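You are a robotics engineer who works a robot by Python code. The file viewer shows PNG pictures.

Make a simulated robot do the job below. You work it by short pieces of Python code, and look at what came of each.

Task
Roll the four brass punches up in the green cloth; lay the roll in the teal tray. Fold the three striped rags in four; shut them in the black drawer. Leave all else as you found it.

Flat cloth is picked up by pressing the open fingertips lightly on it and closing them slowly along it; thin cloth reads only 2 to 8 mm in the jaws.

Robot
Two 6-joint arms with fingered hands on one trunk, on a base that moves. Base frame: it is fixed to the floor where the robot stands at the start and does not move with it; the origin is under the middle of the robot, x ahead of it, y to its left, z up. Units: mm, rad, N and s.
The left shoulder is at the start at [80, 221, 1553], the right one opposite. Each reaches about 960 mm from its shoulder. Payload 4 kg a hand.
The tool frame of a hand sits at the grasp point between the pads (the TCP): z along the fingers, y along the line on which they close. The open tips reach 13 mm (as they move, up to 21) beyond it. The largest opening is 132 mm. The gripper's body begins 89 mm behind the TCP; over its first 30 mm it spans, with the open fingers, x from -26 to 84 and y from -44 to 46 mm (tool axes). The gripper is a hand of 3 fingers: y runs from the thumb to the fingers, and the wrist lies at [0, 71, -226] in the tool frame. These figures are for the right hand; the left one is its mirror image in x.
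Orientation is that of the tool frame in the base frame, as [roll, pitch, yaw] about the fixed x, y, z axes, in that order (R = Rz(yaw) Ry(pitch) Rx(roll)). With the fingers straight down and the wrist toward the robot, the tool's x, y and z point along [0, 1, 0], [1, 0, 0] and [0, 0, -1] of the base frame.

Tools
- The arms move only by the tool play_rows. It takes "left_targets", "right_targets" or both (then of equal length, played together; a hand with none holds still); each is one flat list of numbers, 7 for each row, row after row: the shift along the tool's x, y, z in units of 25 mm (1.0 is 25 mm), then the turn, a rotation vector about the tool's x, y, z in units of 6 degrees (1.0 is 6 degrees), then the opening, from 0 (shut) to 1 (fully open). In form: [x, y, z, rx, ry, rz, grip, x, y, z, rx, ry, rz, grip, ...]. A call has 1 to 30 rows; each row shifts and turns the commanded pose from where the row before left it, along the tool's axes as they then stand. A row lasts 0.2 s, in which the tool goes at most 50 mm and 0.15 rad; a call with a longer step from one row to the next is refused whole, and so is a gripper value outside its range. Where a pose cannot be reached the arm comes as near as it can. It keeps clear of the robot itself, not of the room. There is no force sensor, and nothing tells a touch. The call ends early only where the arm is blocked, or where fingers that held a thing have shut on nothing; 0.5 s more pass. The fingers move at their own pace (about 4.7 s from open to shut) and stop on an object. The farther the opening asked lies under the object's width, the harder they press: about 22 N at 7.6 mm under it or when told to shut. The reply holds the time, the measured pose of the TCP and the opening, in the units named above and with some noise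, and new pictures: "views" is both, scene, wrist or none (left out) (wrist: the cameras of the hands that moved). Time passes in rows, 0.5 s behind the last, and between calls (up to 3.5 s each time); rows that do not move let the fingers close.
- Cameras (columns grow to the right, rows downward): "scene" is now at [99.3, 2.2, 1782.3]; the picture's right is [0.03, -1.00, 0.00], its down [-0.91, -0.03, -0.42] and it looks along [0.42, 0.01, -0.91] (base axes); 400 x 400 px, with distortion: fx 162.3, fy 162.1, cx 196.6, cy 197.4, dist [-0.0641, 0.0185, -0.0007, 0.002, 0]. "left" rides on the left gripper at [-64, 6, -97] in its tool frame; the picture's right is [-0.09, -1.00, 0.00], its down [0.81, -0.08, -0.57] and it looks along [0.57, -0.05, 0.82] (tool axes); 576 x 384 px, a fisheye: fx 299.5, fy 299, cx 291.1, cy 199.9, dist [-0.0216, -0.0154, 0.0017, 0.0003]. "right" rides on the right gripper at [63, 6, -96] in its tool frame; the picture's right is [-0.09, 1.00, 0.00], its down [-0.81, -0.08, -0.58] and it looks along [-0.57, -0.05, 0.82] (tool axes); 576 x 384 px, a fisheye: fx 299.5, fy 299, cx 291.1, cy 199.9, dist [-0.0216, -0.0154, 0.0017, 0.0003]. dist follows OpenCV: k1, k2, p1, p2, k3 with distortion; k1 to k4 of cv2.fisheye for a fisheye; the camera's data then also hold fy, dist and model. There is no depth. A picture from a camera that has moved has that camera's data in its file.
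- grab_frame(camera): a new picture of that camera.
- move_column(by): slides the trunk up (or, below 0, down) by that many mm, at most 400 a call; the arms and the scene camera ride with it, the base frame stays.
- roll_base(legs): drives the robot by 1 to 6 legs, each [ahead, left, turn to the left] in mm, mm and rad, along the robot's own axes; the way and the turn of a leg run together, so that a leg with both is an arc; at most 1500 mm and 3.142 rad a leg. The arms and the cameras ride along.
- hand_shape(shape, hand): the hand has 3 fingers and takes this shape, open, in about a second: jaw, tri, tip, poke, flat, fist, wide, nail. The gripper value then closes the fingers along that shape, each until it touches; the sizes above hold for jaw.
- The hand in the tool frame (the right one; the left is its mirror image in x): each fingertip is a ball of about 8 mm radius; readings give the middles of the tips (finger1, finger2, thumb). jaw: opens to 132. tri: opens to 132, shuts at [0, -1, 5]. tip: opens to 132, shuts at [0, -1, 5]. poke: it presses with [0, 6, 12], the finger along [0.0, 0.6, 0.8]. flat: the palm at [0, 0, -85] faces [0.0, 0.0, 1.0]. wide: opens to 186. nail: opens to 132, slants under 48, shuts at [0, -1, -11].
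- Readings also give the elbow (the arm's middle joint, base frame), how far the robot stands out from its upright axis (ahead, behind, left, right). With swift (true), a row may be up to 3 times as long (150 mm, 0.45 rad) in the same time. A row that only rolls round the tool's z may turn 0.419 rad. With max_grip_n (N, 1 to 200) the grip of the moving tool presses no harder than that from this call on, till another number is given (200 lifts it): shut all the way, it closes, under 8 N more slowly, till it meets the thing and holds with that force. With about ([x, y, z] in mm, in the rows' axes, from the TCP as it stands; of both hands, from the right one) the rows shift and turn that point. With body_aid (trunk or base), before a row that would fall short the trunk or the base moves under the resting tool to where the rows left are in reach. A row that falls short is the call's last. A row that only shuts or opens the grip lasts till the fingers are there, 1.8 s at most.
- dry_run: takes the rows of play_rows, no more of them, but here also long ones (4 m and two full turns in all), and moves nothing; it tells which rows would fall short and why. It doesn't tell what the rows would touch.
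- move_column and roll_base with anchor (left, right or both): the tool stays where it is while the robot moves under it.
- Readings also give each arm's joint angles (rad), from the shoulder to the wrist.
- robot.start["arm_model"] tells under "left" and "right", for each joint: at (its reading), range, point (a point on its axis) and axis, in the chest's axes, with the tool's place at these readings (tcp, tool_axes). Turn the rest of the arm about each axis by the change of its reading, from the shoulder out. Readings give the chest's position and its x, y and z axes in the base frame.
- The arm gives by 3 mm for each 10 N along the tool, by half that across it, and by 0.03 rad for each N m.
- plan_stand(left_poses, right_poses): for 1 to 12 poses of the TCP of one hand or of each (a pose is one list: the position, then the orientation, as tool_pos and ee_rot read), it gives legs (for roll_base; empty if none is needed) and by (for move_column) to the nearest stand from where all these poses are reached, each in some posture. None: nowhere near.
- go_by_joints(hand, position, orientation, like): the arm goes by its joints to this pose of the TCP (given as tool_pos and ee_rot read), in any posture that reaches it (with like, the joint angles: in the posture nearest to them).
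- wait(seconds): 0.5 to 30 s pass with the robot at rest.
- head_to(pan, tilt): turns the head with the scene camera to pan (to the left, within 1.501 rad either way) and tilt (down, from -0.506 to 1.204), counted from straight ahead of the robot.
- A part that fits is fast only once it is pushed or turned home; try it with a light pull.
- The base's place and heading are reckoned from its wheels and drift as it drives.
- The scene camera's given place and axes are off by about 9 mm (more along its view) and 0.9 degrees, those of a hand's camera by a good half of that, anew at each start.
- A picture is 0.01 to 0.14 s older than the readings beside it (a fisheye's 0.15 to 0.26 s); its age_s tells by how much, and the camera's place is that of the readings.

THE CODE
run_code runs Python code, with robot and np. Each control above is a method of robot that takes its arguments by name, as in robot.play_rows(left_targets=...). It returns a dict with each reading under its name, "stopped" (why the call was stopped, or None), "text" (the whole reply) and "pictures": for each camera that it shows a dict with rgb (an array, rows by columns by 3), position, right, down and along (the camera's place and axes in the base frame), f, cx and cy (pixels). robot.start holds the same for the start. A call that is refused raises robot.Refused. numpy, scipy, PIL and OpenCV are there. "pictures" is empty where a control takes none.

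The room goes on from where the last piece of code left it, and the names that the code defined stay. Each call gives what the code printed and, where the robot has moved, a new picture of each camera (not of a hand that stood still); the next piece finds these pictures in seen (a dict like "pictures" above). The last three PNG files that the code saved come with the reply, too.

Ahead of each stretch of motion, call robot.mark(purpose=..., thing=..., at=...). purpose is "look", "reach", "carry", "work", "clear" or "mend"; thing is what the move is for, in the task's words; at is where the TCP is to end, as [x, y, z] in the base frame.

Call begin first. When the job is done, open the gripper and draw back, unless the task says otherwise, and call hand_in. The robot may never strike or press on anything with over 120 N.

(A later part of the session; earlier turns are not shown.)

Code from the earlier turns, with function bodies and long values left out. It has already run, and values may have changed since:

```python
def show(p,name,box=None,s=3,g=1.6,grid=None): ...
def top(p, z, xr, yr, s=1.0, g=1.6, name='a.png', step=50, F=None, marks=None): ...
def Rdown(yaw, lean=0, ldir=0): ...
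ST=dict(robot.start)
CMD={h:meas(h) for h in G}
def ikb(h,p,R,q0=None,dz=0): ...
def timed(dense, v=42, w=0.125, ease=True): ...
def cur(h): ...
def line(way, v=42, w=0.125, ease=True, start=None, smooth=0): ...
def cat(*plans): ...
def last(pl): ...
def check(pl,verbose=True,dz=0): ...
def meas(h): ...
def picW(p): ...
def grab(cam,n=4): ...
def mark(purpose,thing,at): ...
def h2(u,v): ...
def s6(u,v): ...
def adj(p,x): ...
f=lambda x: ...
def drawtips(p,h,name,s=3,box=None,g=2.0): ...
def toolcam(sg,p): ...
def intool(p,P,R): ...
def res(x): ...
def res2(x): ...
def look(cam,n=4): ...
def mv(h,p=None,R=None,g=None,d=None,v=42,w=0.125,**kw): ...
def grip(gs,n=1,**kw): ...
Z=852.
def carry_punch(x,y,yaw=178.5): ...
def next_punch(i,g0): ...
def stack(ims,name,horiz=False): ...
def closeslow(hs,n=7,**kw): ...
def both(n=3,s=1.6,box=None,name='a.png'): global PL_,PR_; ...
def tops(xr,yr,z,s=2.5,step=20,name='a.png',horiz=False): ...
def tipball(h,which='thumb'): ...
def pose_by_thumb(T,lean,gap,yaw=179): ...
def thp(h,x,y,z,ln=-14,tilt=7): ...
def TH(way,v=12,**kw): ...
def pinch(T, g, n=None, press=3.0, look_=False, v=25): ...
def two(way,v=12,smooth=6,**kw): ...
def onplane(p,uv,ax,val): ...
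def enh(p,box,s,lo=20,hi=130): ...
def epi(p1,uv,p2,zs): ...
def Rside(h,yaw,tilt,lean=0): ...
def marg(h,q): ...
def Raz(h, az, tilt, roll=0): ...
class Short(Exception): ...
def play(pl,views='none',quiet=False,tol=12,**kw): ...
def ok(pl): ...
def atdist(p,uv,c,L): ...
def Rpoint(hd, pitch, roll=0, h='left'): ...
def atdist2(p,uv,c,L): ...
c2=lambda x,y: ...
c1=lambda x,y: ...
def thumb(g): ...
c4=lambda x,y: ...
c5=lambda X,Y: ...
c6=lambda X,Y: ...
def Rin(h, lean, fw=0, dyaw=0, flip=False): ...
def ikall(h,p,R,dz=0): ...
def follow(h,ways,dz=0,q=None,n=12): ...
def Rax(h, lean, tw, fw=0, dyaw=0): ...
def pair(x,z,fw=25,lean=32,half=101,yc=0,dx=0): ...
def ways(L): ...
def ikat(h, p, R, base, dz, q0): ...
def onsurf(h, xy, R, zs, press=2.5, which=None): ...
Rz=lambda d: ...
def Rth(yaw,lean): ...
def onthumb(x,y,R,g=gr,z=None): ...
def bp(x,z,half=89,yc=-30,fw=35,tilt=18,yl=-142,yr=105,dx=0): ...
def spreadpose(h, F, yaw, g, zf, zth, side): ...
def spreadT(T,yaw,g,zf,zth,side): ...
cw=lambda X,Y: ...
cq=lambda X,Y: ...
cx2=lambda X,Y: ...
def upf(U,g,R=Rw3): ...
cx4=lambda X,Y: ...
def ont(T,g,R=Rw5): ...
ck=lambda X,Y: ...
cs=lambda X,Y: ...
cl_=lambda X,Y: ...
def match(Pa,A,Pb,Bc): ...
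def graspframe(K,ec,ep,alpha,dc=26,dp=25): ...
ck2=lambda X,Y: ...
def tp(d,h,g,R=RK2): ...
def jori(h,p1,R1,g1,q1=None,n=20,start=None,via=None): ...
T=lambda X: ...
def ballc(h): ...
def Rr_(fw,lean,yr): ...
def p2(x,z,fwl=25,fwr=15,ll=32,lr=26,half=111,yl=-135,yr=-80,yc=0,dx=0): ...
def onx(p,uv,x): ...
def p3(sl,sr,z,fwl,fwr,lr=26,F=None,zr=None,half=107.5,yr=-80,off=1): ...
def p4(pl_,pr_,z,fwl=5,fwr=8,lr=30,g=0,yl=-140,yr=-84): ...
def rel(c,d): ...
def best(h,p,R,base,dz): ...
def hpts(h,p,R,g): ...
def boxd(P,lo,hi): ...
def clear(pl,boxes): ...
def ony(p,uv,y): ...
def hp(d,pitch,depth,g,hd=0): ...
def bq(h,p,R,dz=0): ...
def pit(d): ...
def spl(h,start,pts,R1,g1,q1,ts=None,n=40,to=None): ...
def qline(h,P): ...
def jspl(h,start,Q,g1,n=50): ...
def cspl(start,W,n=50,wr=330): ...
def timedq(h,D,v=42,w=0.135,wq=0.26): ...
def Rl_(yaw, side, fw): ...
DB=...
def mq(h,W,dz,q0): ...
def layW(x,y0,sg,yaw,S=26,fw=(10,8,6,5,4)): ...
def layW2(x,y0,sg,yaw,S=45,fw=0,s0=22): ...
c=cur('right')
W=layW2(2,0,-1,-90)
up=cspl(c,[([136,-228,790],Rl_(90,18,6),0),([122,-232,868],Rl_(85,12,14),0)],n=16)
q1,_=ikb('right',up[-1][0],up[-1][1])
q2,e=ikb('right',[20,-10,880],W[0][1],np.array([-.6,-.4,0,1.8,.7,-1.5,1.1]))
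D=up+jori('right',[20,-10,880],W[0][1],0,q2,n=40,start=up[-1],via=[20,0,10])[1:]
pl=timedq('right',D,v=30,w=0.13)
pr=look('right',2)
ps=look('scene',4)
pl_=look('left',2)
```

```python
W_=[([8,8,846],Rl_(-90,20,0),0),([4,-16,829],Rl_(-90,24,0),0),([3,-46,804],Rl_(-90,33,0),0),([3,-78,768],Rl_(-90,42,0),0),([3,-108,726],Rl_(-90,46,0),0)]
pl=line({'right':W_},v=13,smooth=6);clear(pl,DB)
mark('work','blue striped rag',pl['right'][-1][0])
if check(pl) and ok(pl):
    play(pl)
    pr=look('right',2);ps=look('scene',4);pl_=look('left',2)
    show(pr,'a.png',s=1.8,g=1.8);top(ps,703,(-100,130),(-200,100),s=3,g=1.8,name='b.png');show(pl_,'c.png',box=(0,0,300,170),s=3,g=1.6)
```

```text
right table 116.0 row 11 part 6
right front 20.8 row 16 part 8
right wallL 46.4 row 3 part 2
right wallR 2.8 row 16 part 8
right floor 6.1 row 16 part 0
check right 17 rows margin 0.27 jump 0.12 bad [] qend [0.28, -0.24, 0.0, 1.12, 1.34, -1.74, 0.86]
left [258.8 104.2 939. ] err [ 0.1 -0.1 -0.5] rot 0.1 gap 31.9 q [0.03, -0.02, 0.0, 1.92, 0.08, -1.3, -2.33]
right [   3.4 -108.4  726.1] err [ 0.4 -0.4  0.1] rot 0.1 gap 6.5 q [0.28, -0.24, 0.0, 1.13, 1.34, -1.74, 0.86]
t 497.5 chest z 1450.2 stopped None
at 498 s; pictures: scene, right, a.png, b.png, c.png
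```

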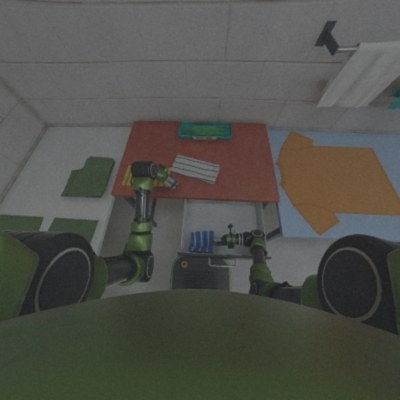

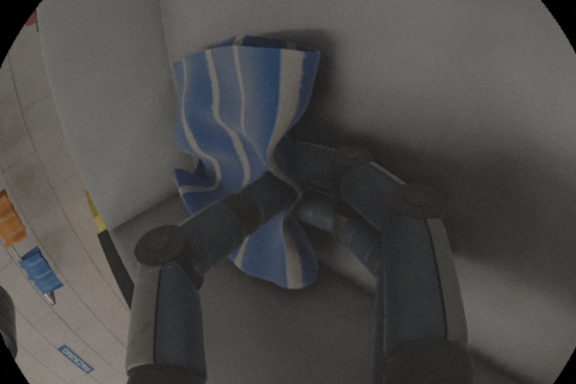

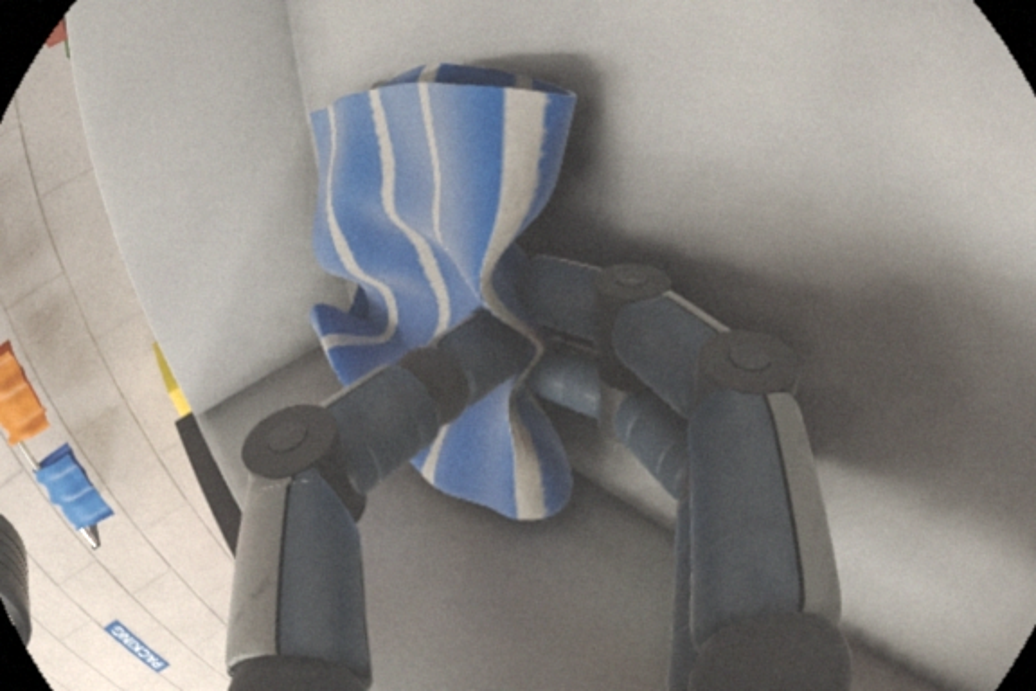

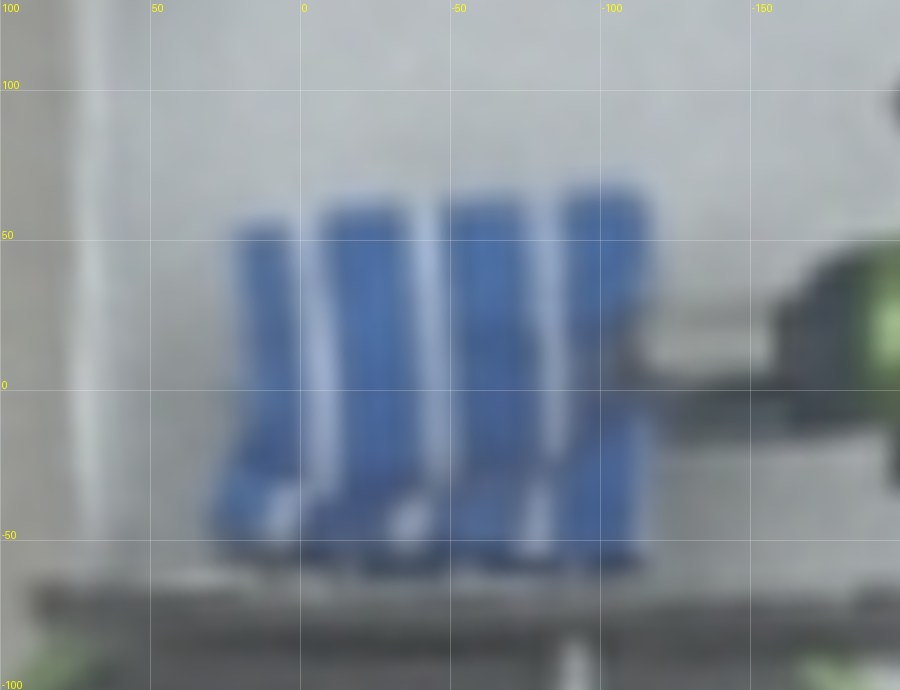

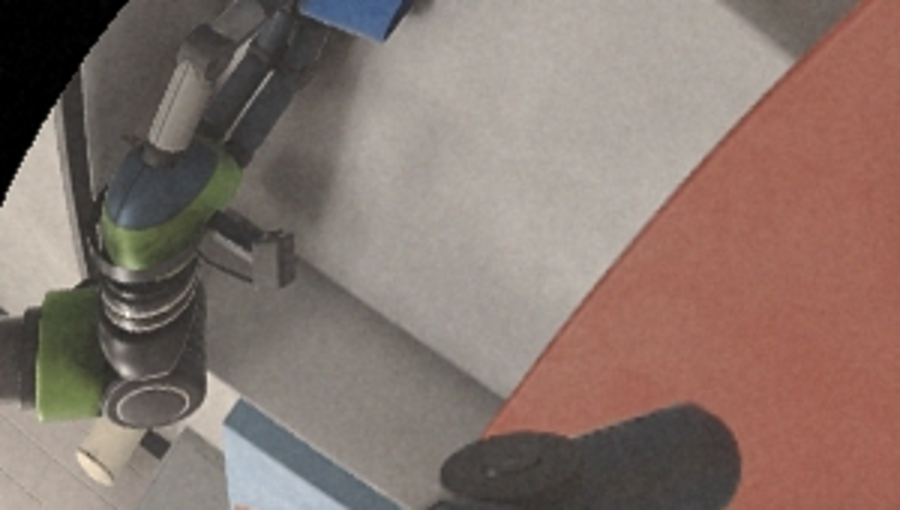

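```python
c=cur('right')
P=[(c[0]+[0,dy,dz],Rl_(-90,s,0),g) for dy,dz,s,g in [(0,1,46,.08),(-1,4,46,.12),(-5,7,45,.15),(-13,11,44,.16),(-23,18,42,.17),(-33,32,40,.18),(-40,55,37,.2),(-42,80,34,.22),(-42,95,32,.24)]]
pl={'right':P};clear(pl,DB)
mark('clear','blue striped rag',P[-1][0])
if check(pl) and ok(pl):
    play(pl)
    pr=look('right',3);ps=look('scene',4)
    show(pr,'a.png',box=(100,60,400,300),s=3.4,g=1.8);top(ps,703,(-100,130),(-200,100),s=3,g=1.8,name='b.png');top(pr,708,(-100,130),(-200,100),s=3,g=1.8,name='c.png')
```

```text
right table 116.0 row 5 part 6
right front 20.9 row 0 part 8
right wallL 140.4 row 1 part 2
right wallR 3.2 row 0 part 8
right floor 3.3 row 0 part 0
check right 9 rows margin 0.20 jump 0.15 bad [] qend [0.33, -0.45, 0.0, 1.77, 1.18, -1.79, 1.23]
right hand would fall short: row 8, 9 (row 8: the arm would meet the robot's body; short by 11.0 mm and 0.017 rad; the last pose is in reach with the trunk moved by 50.0 mm; with body_aid the robot looks for a place from which the rows are in reach)
at 498 s; pictures: scene
```

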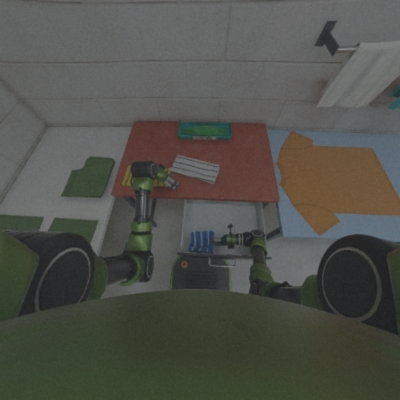

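```python
P=[(c[0]+[dx,dy,dz],Rl_(-90,s,0),g) for dx,dy,dz,s,g in [(0,0,1,46,.08),(0,-1,4,46,.12),(0,-5,7,45,.15),(0,-13,11,44,.16),(0,-23,18,42,.17),(3,-33,32,40,.18),(14,-38,55,37,.2),(30,-38,78,34,.22),(42,-36,90,32,.24)]]
pl={'right':P}
mark('clear','blue striped rag',P[-1][0])
if check(pl) and ok(pl):
    play(pl)
    pr=look('right',3);ps=look('scene',4)
    show(pr,'a.png',box=(100,60,400,300),s=3.4,g=1.8);top(ps,703,(-100,130),(-200,100),s=3,g=1.8,name='b.png');top(pr,708,(-100,130),(-200,100),s=3,g=1.8,name='c.png')
```

```text
check right 9 rows margin 0.21 jump 0.13 bad [] qend [0.24, -0.35, 0.0, 1.69, 1.21, -1.72, 1.27]
left [258.6 104.3 939.1] err [-0.1 -0.  -0.4] rot 0.1 gap 31.9 q [0.03, -0.02, 0.0, 1.92, 0.08, -1.3, -2.33]
right [  45.5 -144.3  816.2] err [ 0.5 -0.3  0.2] rot 0.2 gap 30.6 q [0.25, -0.35, 0.0, 1.69, 1.21, -1.73, 1.27]
t 500.7 chest z 1450.2 stopped None
at 501 s; pictures: scene, right, a.png, b.png, c.png
```

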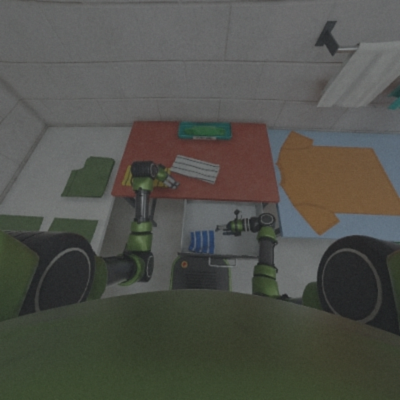

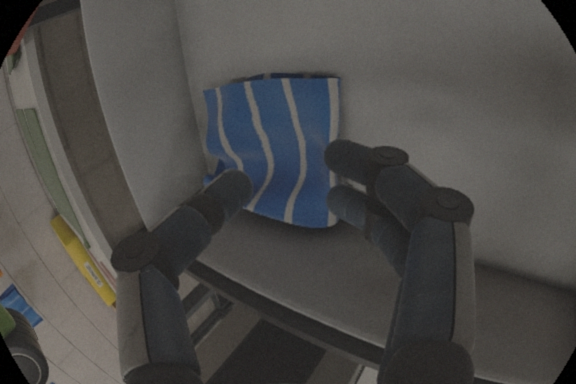

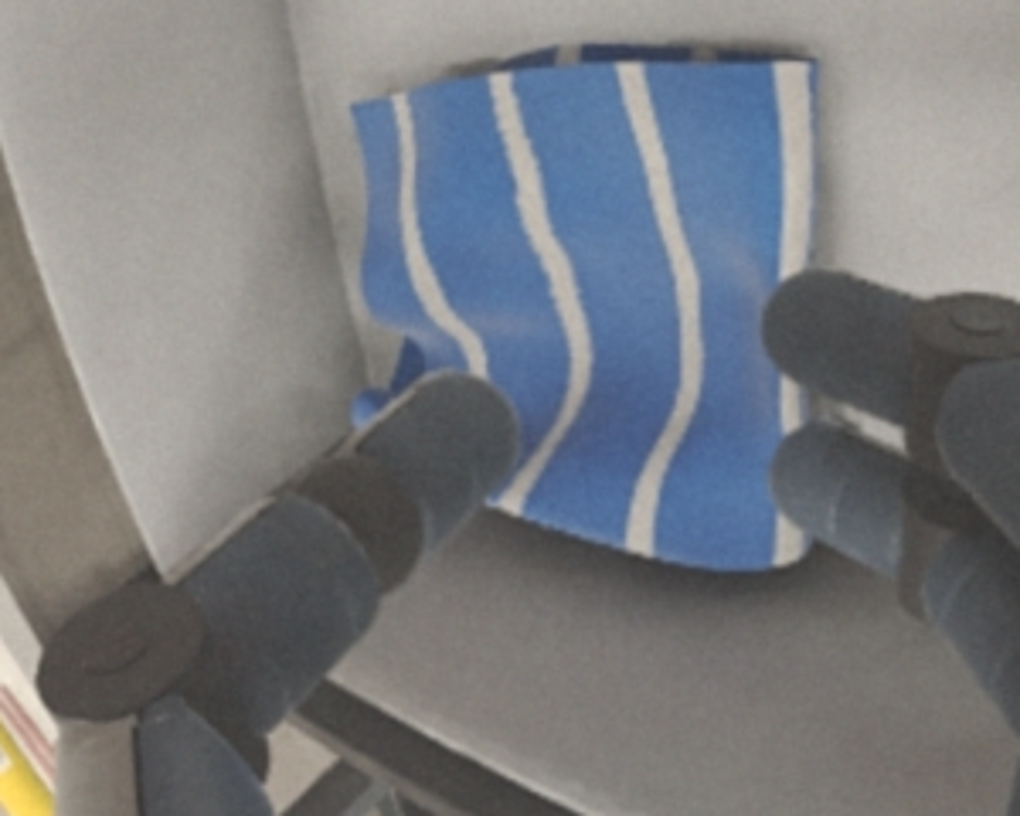

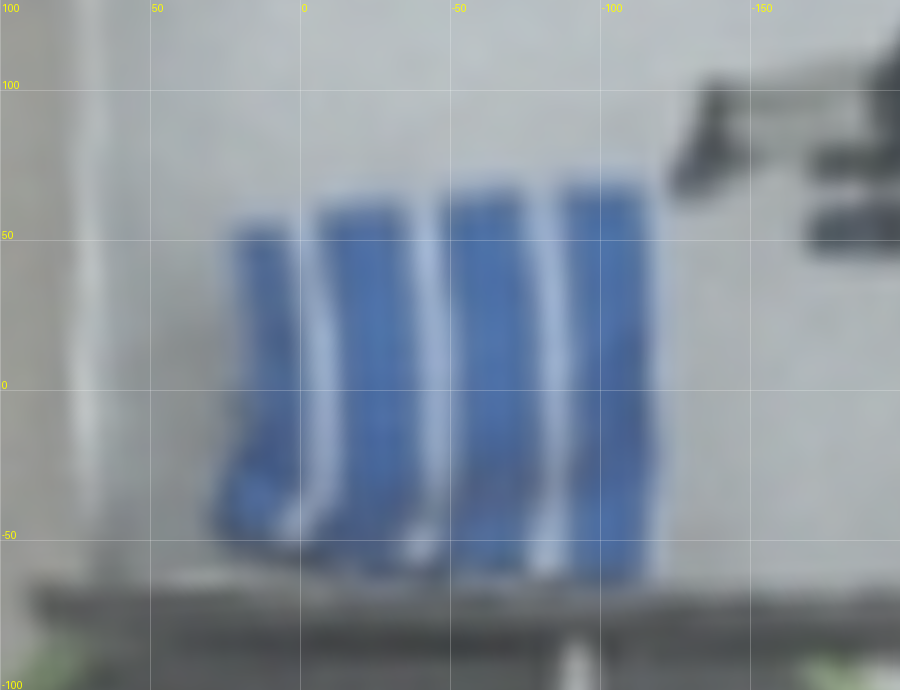

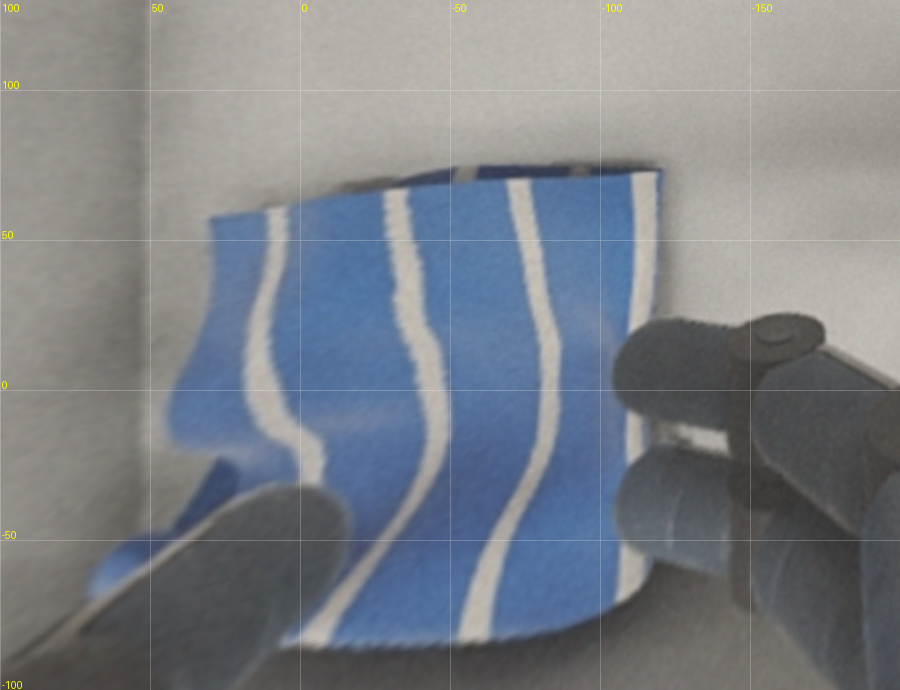

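```python
for dz in (0,60,105):
    print(dz,mq('left',[([338,297,862],Rdown(90,1,90)),([330,297,935],Rl_(90,0,5)),([320,280,990],Rl_(90,15,8)),([200,150,995],Rl_(90,18,12)),([90,-100,930],Rl_(90,18,10)),([5,-310,860],Rl_(90,20,2))],dz,[.2,.4,0,1.2,.7,-1.5,1.2]))
print(mq('right',[([408,12,862],Rdown(-106,1,-106)),([400,10,935],Rl_(-106,0,5)),([390,10,990],Rl_(-100,15,6)),([250,5,995],Rl_(-92,18,10)),([138,5,900],Rl_(-90,18,8)),([138,5,850],Rl_(-90,20,7))],0,[-.3,.4,0,1.2,.7,-1.5,1.6]))
Rw=Rl_(-106,0,4);Ry=Rl_(90,0,5)
qw,e=ikb('right',[398,12,938],Rw,np.array([-.3,.4,0,1.2,.7,-1.5,1.6]));qy,e2=ikb('left',[330,297,938],Ry,np.array([.2,.4,0,1.2,.7,-1.5,1.2]));print(np.round([qw,qy],2),e,e2)
Dr=spl('right',cur('right'),[[85,-125,880],[200,-60,940],[398,12,938]],Rw,.38,qw,n=50)
Dl=spl('left',cur('left'),[[290,200,950],[330,297,938]],Ry,.38,qy,n=50)
pl=timed({'left':Dl,'right':Dr},v=40,w=0.14);clear(pl,{k:DB[k] for k in ('table','wallR')});print(check(pl),ok(pl))
```

```text
0 [0.25, 0.1, -8, 0.06, 0.49, 0.67]
60 [0.43, 0.23, 0.07, 0.14, 0.66, 0.78]
105 [-4, 0.34, 0.15, 0.21, 0.8, 0.78]
[0.54, 0.81, 0.71, 0.59, 0.68, 0.84]
[[-0.4  0.6  0.   1.1  0.6 -1.2  2.1]
 [ 0.4  0.4  0.   1.4  0.7 -1.9  1.4]] 0.026152684539864902 0.0013547816805207357
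left table 53.4 row 12 part 5
left wallR 468.3 row 0 part 1
right table 68.5 row 16 part 0
right wallR 124.7 row 0 part 8
check left 31 rows margin 0.09 jump 0.15 bad [] qend [0.37, 0.42, 0.0, 1.37, 0.72, -1.92, 1.38]
check right 31 rows margin 0.29 jump 0.07 bad [] qend [-0.37, 0.59, 0.0, 1.1, 0.55, -1.21, 2.13]
True True
at 501 s; pictures: scene
```

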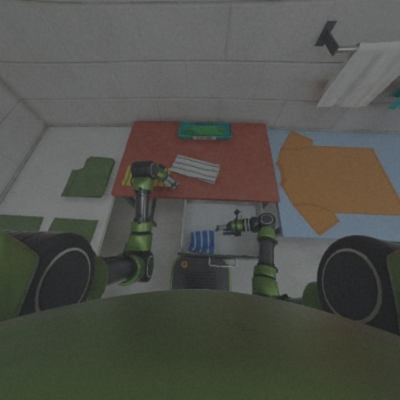

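```python
mark('reach','white striped rag',[398,12,938]);play(pl)
pr=look('right',3);pl_=look('left',3);ps=look('scene',4)
top(pr,Z+2,(280,530),(-160,190),s=2.8,g=1.4,name='a.png',step=20);top(pl_,Z+2,(230,450),(130,470),s=2.8,g=1.5,name='b.png',step=20);show(pr,'c.png',s=1.7,g=1.5)
```

```text
left [331.3 296.4 936.9] err [ 1.3 -0.6 -1.1] rot 0.2 gap 49.4 q [0.37, 0.41, 0.0, 1.39, 0.73, -1.92, 1.38]
right [398.2  12.5 938.7] err [0.2 0.5 0.7] rot 0.4 gap 47.2 q [-0.37, 0.57, 0.0, 1.14, 0.56, -1.23, 2.13]
t 509.0 chest z 1450.2 stopped None
at 509 s; pictures: scene, right, left, a.png, b.png, c.png
```

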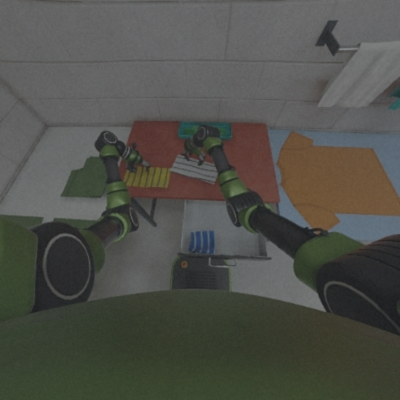

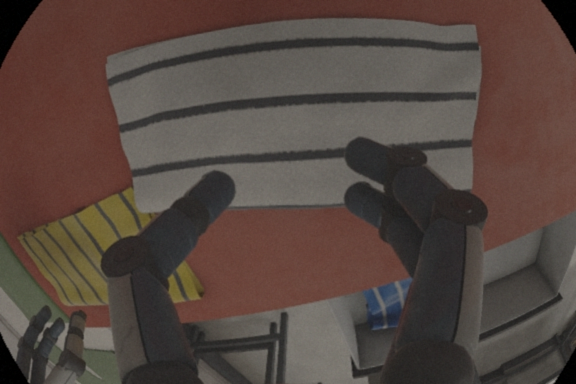

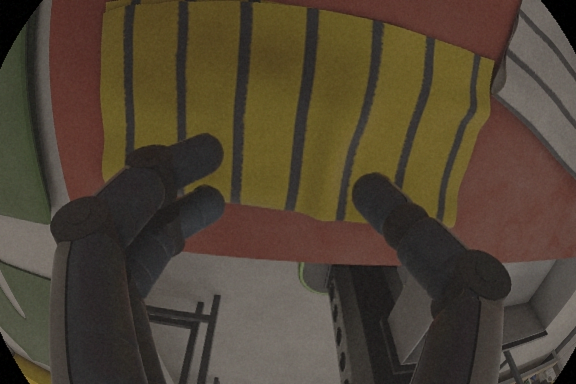

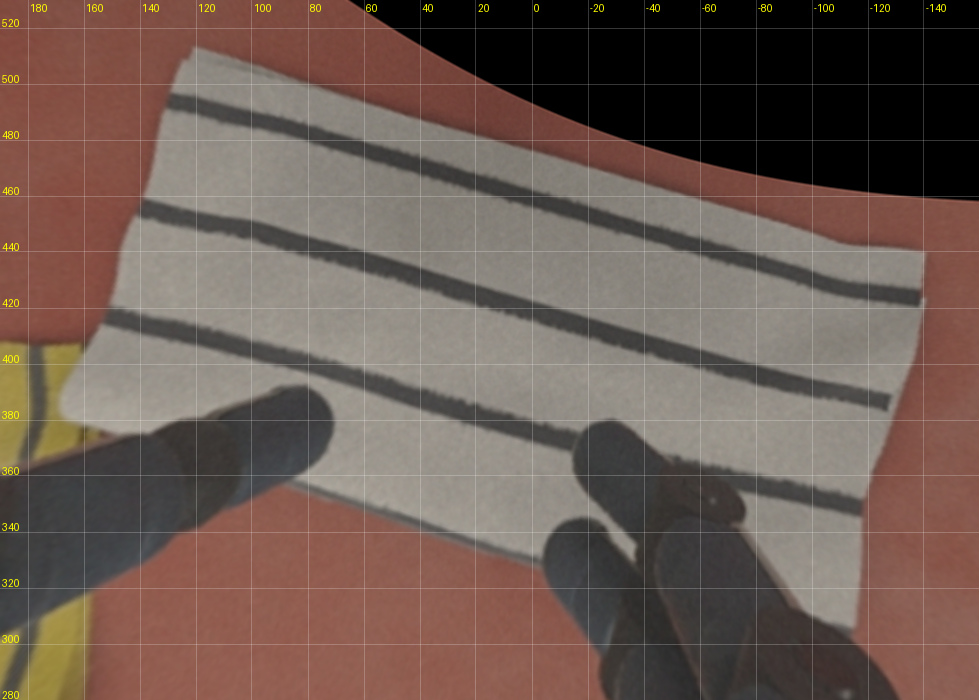

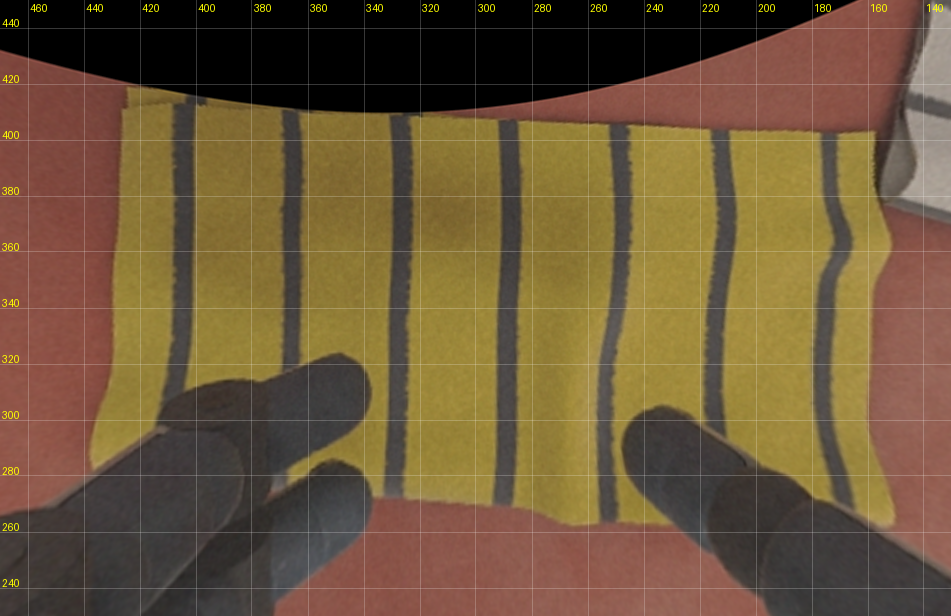

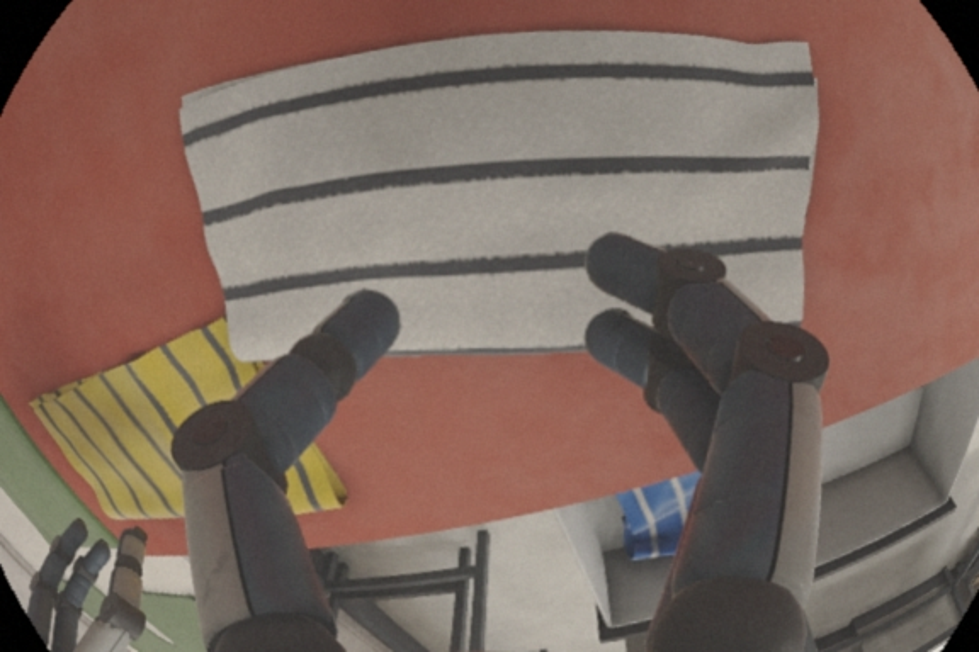

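```python
mark('reach','white striped rag',[408,9,862])
Rp=Rdown(-106,1.0,-106)
pl=line({'right':[([407,9.5,885],Rp,.38)]},v=26);pl=cat(pl,line({'right':[([408,9.5,862.5],Rp,.38)]},v=8,start=last(pl)))
if check(pl) and ok(pl): play(pl)
print(ST['right_fingertips'])
e=meas('right')[0]-CMD['right'][0]
if 1.5<e[2]<4.8:
    closeslow(['right'],10);print(ST['right_fingertips'])
pr=look('right',3);show(pr,'a.png',s=1.8,g=1.5)
```

```text
check right 8 rows margin 0.59 jump 0.12 bad [] qend [-0.35, 0.73, 0.0, 0.63, 0.64, -1.02, 1.96]
left [330.6 296.3 937.1] err [ 0.6 -0.7 -0.9] rot 0.2 gap 49.4 q [0.37, 0.41, 0.0, 1.39, 0.73, -1.92, 1.38]
right [408.9  10.3 866. ] err [0.9 0.8 3.5] rot 0.6 gap 47.7 q [-0.35, 0.72, 0.0, 0.67, 0.64, -1.03, 1.96]
t 511.2 chest z 1450.3 stopped None
[[11.8, 33.1, 6.0], [-11.7, 33.1, 5.9], [-0.5, -32.2, 3.7]]
left [330.9 296.4 937. ] err [ 0.9 -0.6 -1. ] rot 0.2 gap 49.4 q [0.37, 0.41, 0.0, 1.39, 0.73, -1.92, 1.38]
right [408.5   9.9 863.9] err [0.5 0.4 1.4] rot 0.4 gap 12.0 q [-0.35, 0.72, 0.0, 0.67, 0.64, -1.03, 1.96]
t 513.8 chest z 1450.2 stopped None
[[12.3, 9.0, 3.1], [-11.6, 10.1, 2.6], [0.8, -6.0, -0.2]]
at 514 s; pictures: scene, right, a.png
```

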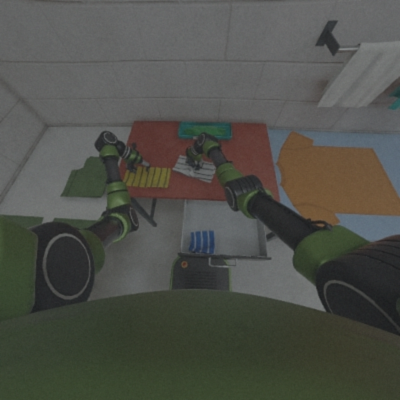

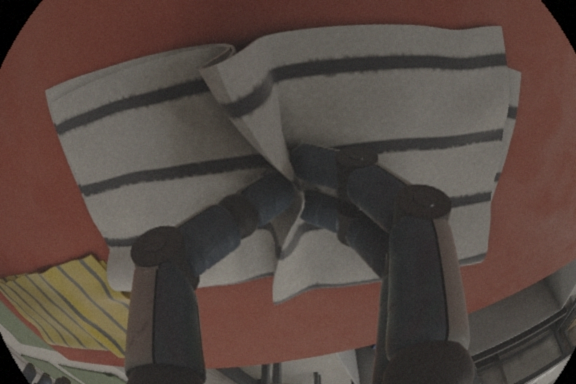

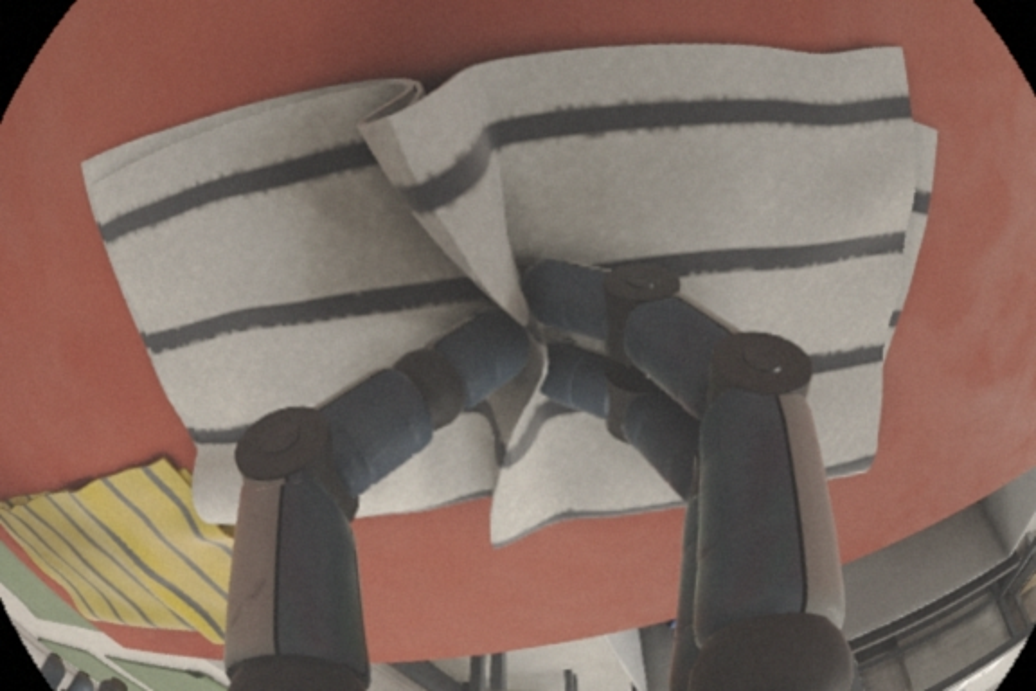

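```python
c=cur('right')
pl=line({'right':[(c[0]+[0,0,25],c[1],0)]},v=10);pl=cat(pl,line({'right':[([404,8,930],Rl_(-106,14,0),0),([398,8,1005],Rl_(-102,18,1),0)]},v=20,start=last(pl),smooth=6))
mark('work','white striped rag',pl['right'][-1][0])
if check(pl) and ok(pl): play(pl)
pr=look('right',2);ps=look('scene',4);pl_=look('left',2)
show(pr,'a.png',s=1.8,g=1.4);show(ps,'b.png',box=(160,125,230,195),s=12,g=1.4);show(pl_,'c.png',s=1.6,g=1.6)
```

```text
check right 11 rows margin 0.62 jump 0.15 bad [] qend [-0.25, 0.53, 0.0, 1.3, 0.89, -1.33, 2.03]
left [330.9 296.8 937.1] err [ 0.9 -0.2 -0.9] rot 0.2 gap 49.4 q [0.37, 0.41, 0.0, 1.39, 0.73, -1.92, 1.38]
right [ 398.     7.2 1005.8] err [ 0.  -0.8  0.8] rot 0.1 gap 9.2 q [-0.25, 0.52, 0.0, 1.32, 0.9, -1.34, 2.04]
t 516.6 chest z 1450.2 stopped None
at 518 s; pictures: scene, right, a.png, b.png, c.png
```

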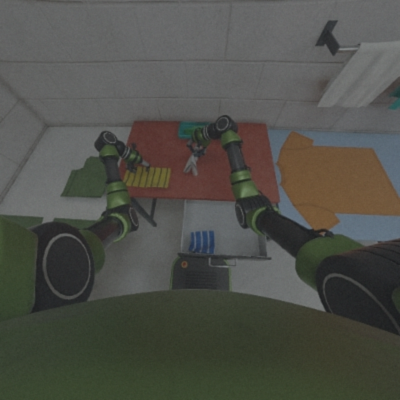

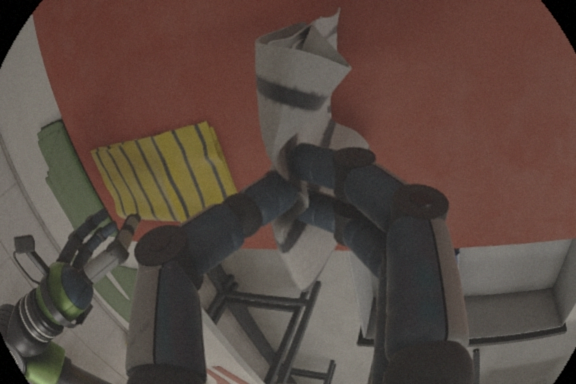

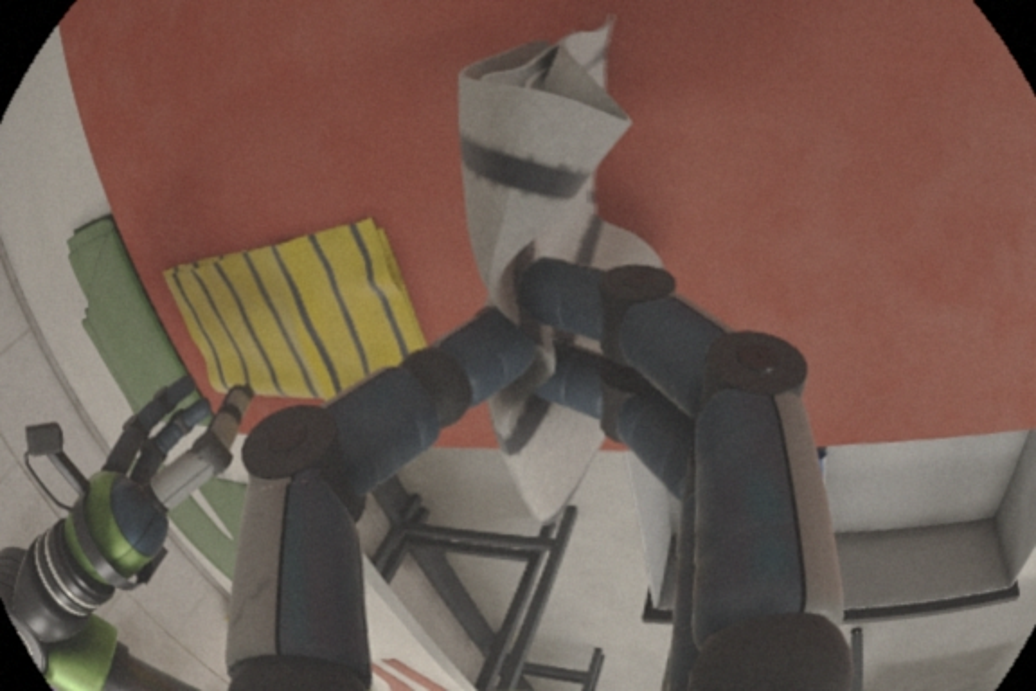

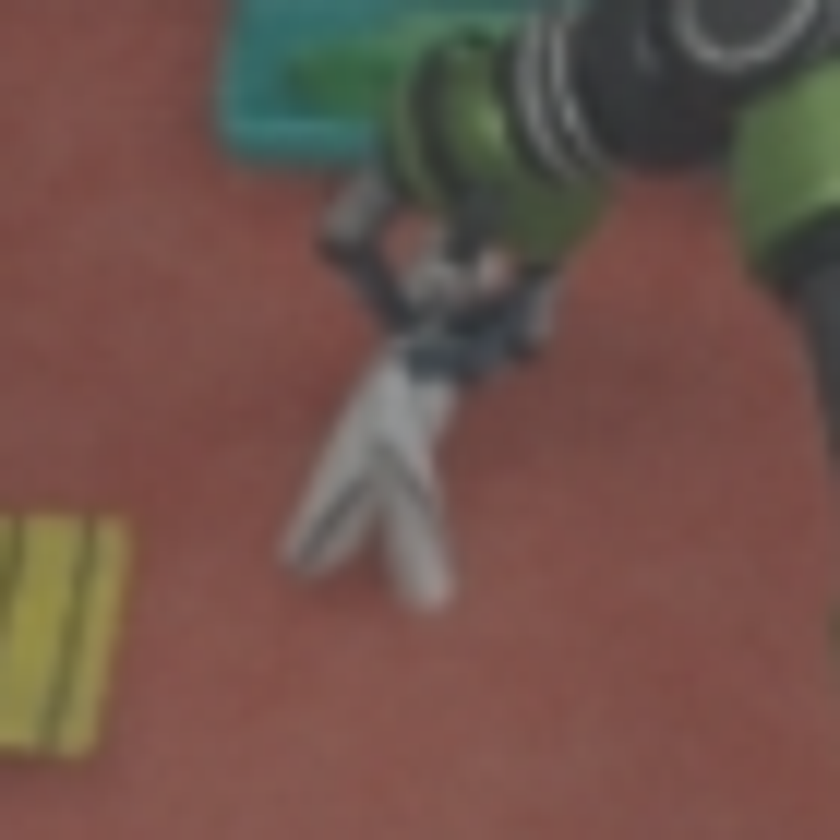

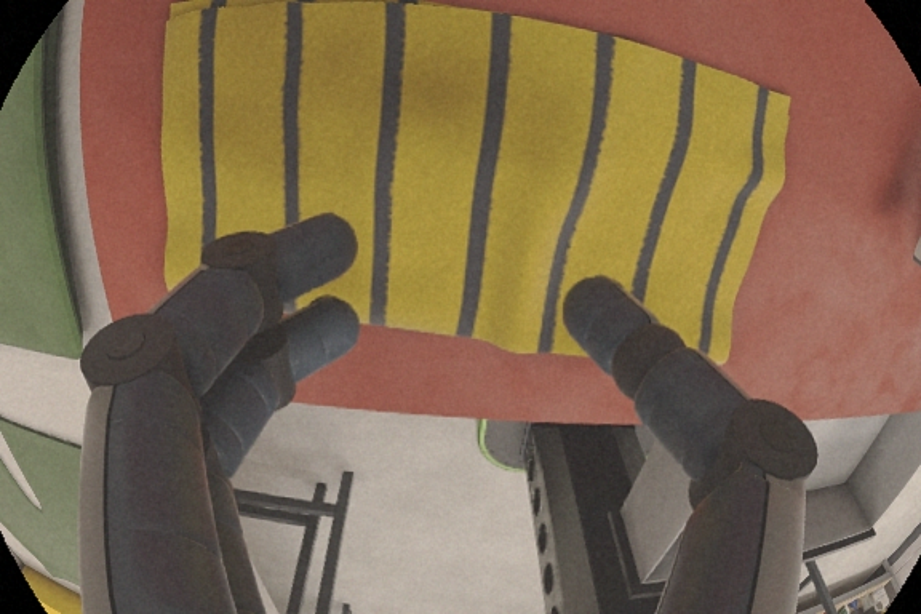

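```python
c=cur('right')
D=cspl(c,[([260,0,1003],Rl_(-95,20,6),0),([150,-8,995],Rl_(-90,22,8),0),([134,-8,930],Rl_(-90,23,7),0),([135,2,856],Rl_(-90,24,6),0)])
pl=timedq('right',D,v=30,w=0.12);clear(pl,DB)
mark('carry','white striped rag',pl['right'][-1][0])
if check(pl) and ok(pl):
    play(pl)
    for i in range(2): grab('scene',1)
    pr=look('right',2);ps=look('scene',4);pl_=look('left',2)
    show(pr,'a.png',s=1.8,g=1.6);show(ps,'b.png',box=(170,185,240,255),s=12,g=1.6)
```

```text
right table 61.2 row 14 part 0
right front 187.9 row 14 part 4
right wallL 56.3 row 14 part 2
right wallR 258.2 row 14 part 8
right floor 136.6 row 14 part 1
check right 15 rows margin 0.48 jump 0.12 bad [] qend [-0.36, -0.17, 0.0, 1.73, 1.09, -1.19, 1.63]
left [330.9 296.6 937.2] err [ 0.9 -0.4 -0.8] rot 0.2 gap 49.4 q [0.37, 0.42, 0.0, 1.39, 0.73, -1.92, 1.38]
right [135.1   0.7 856.5] err [ 0.1 -1.3  0.5] rot 0.2 gap 9.2 q [-0.36, -0.17, 0.0, 1.74, 1.09, -1.2, 1.63]
t 521.4 chest z 1450.2 stopped None
at 522 s; pictures: scene, right, a.png, b.png
```

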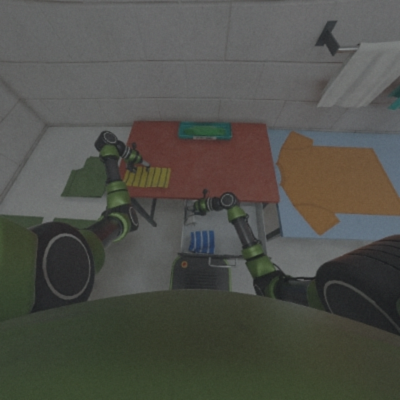

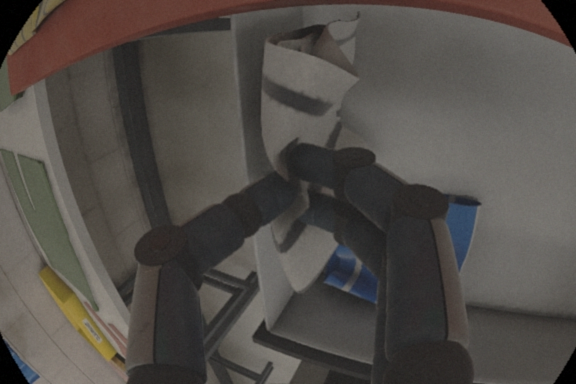

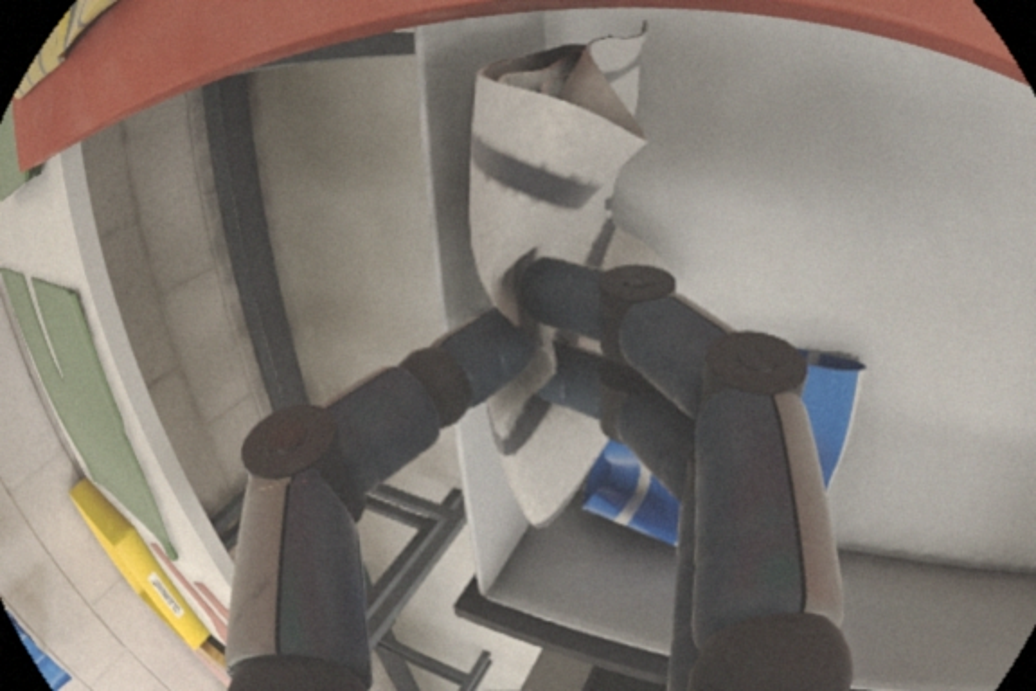

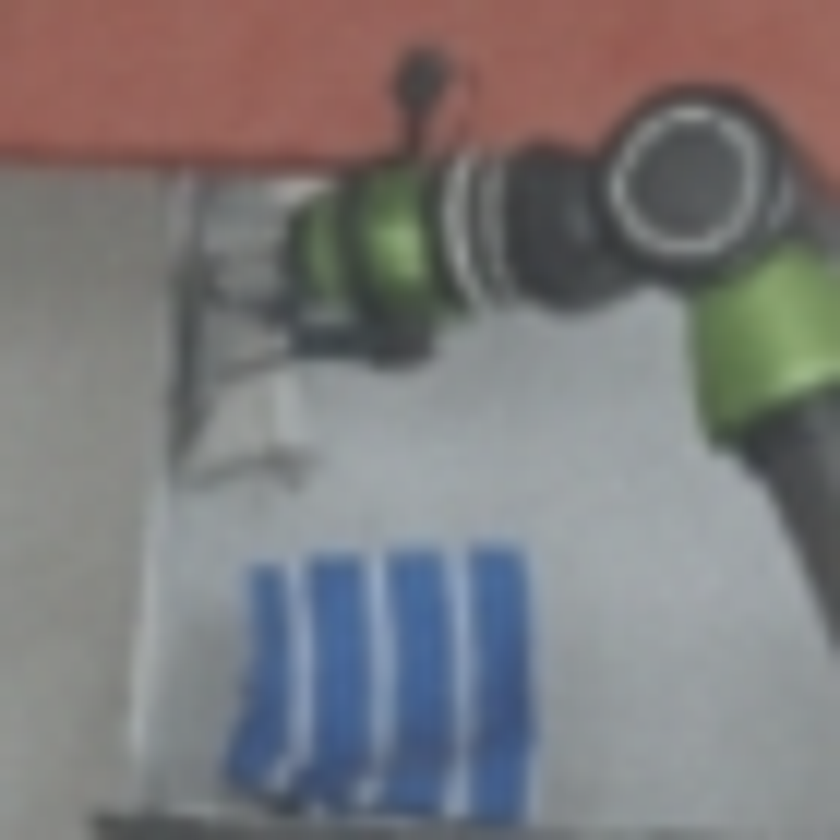

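```python
W_=[([136,2,842],Rl_(-90,26,6),0),([137,-30,826],Rl_(-90,31,7),0),([137,-60,802],Rl_(-90,37,7),0),([137,-88,768],Rl_(-90,43,7),0),([138,-114,728],Rl_(-90,45,7),0)]
pl=line({'right':W_},v=13,smooth=6);clear(pl,DB)
print('camera outer x',max((p+R@[86,6,-96])[0] for p,R,g in pl['right']))
mark('work','white striped rag',pl['right'][-1][0])
if check(pl) and ok(pl):
    play(pl)
    pr=look('right',2);ps=look('scene',4)
    show(pr,'a.png',s=1.8,g=1.8);top(ps,703,(-100,260),(-200,100),s=2.6,g=1.6,name='b.png')
```

```text
right table -9.4 row 12 part 6
right front 142.3 row 14 part 8
right wallL 50.0 row 1 part 2
right wallR 1.5 row 14 part 8
right floor 6.7 row 14 part 1
camera outer x 215.60325151850583
check right 15 rows margin 0.36 jump 0.10 bad [] qend [0.18, 0.07, 0.0, 0.83, 1.4, -1.65, 0.76]
left [331.  296.3 937.3] err [ 1.  -0.7 -0.7] rot 0.2 gap 49.4 q [0.37, 0.41, 0.0, 1.39, 0.73, -1.92, 1.38]
right [ 138.9 -114.9  728.5] err [ 0.9 -0.9  0.5] rot 0.3 gap 9.2 q [0.19, 0.06, 0.0, 0.84, 1.39, -1.66, 0.77]
t 525.7 chest z 1450.2 stopped None
at 526 s; pictures: scene, right, a.png, b.png
```

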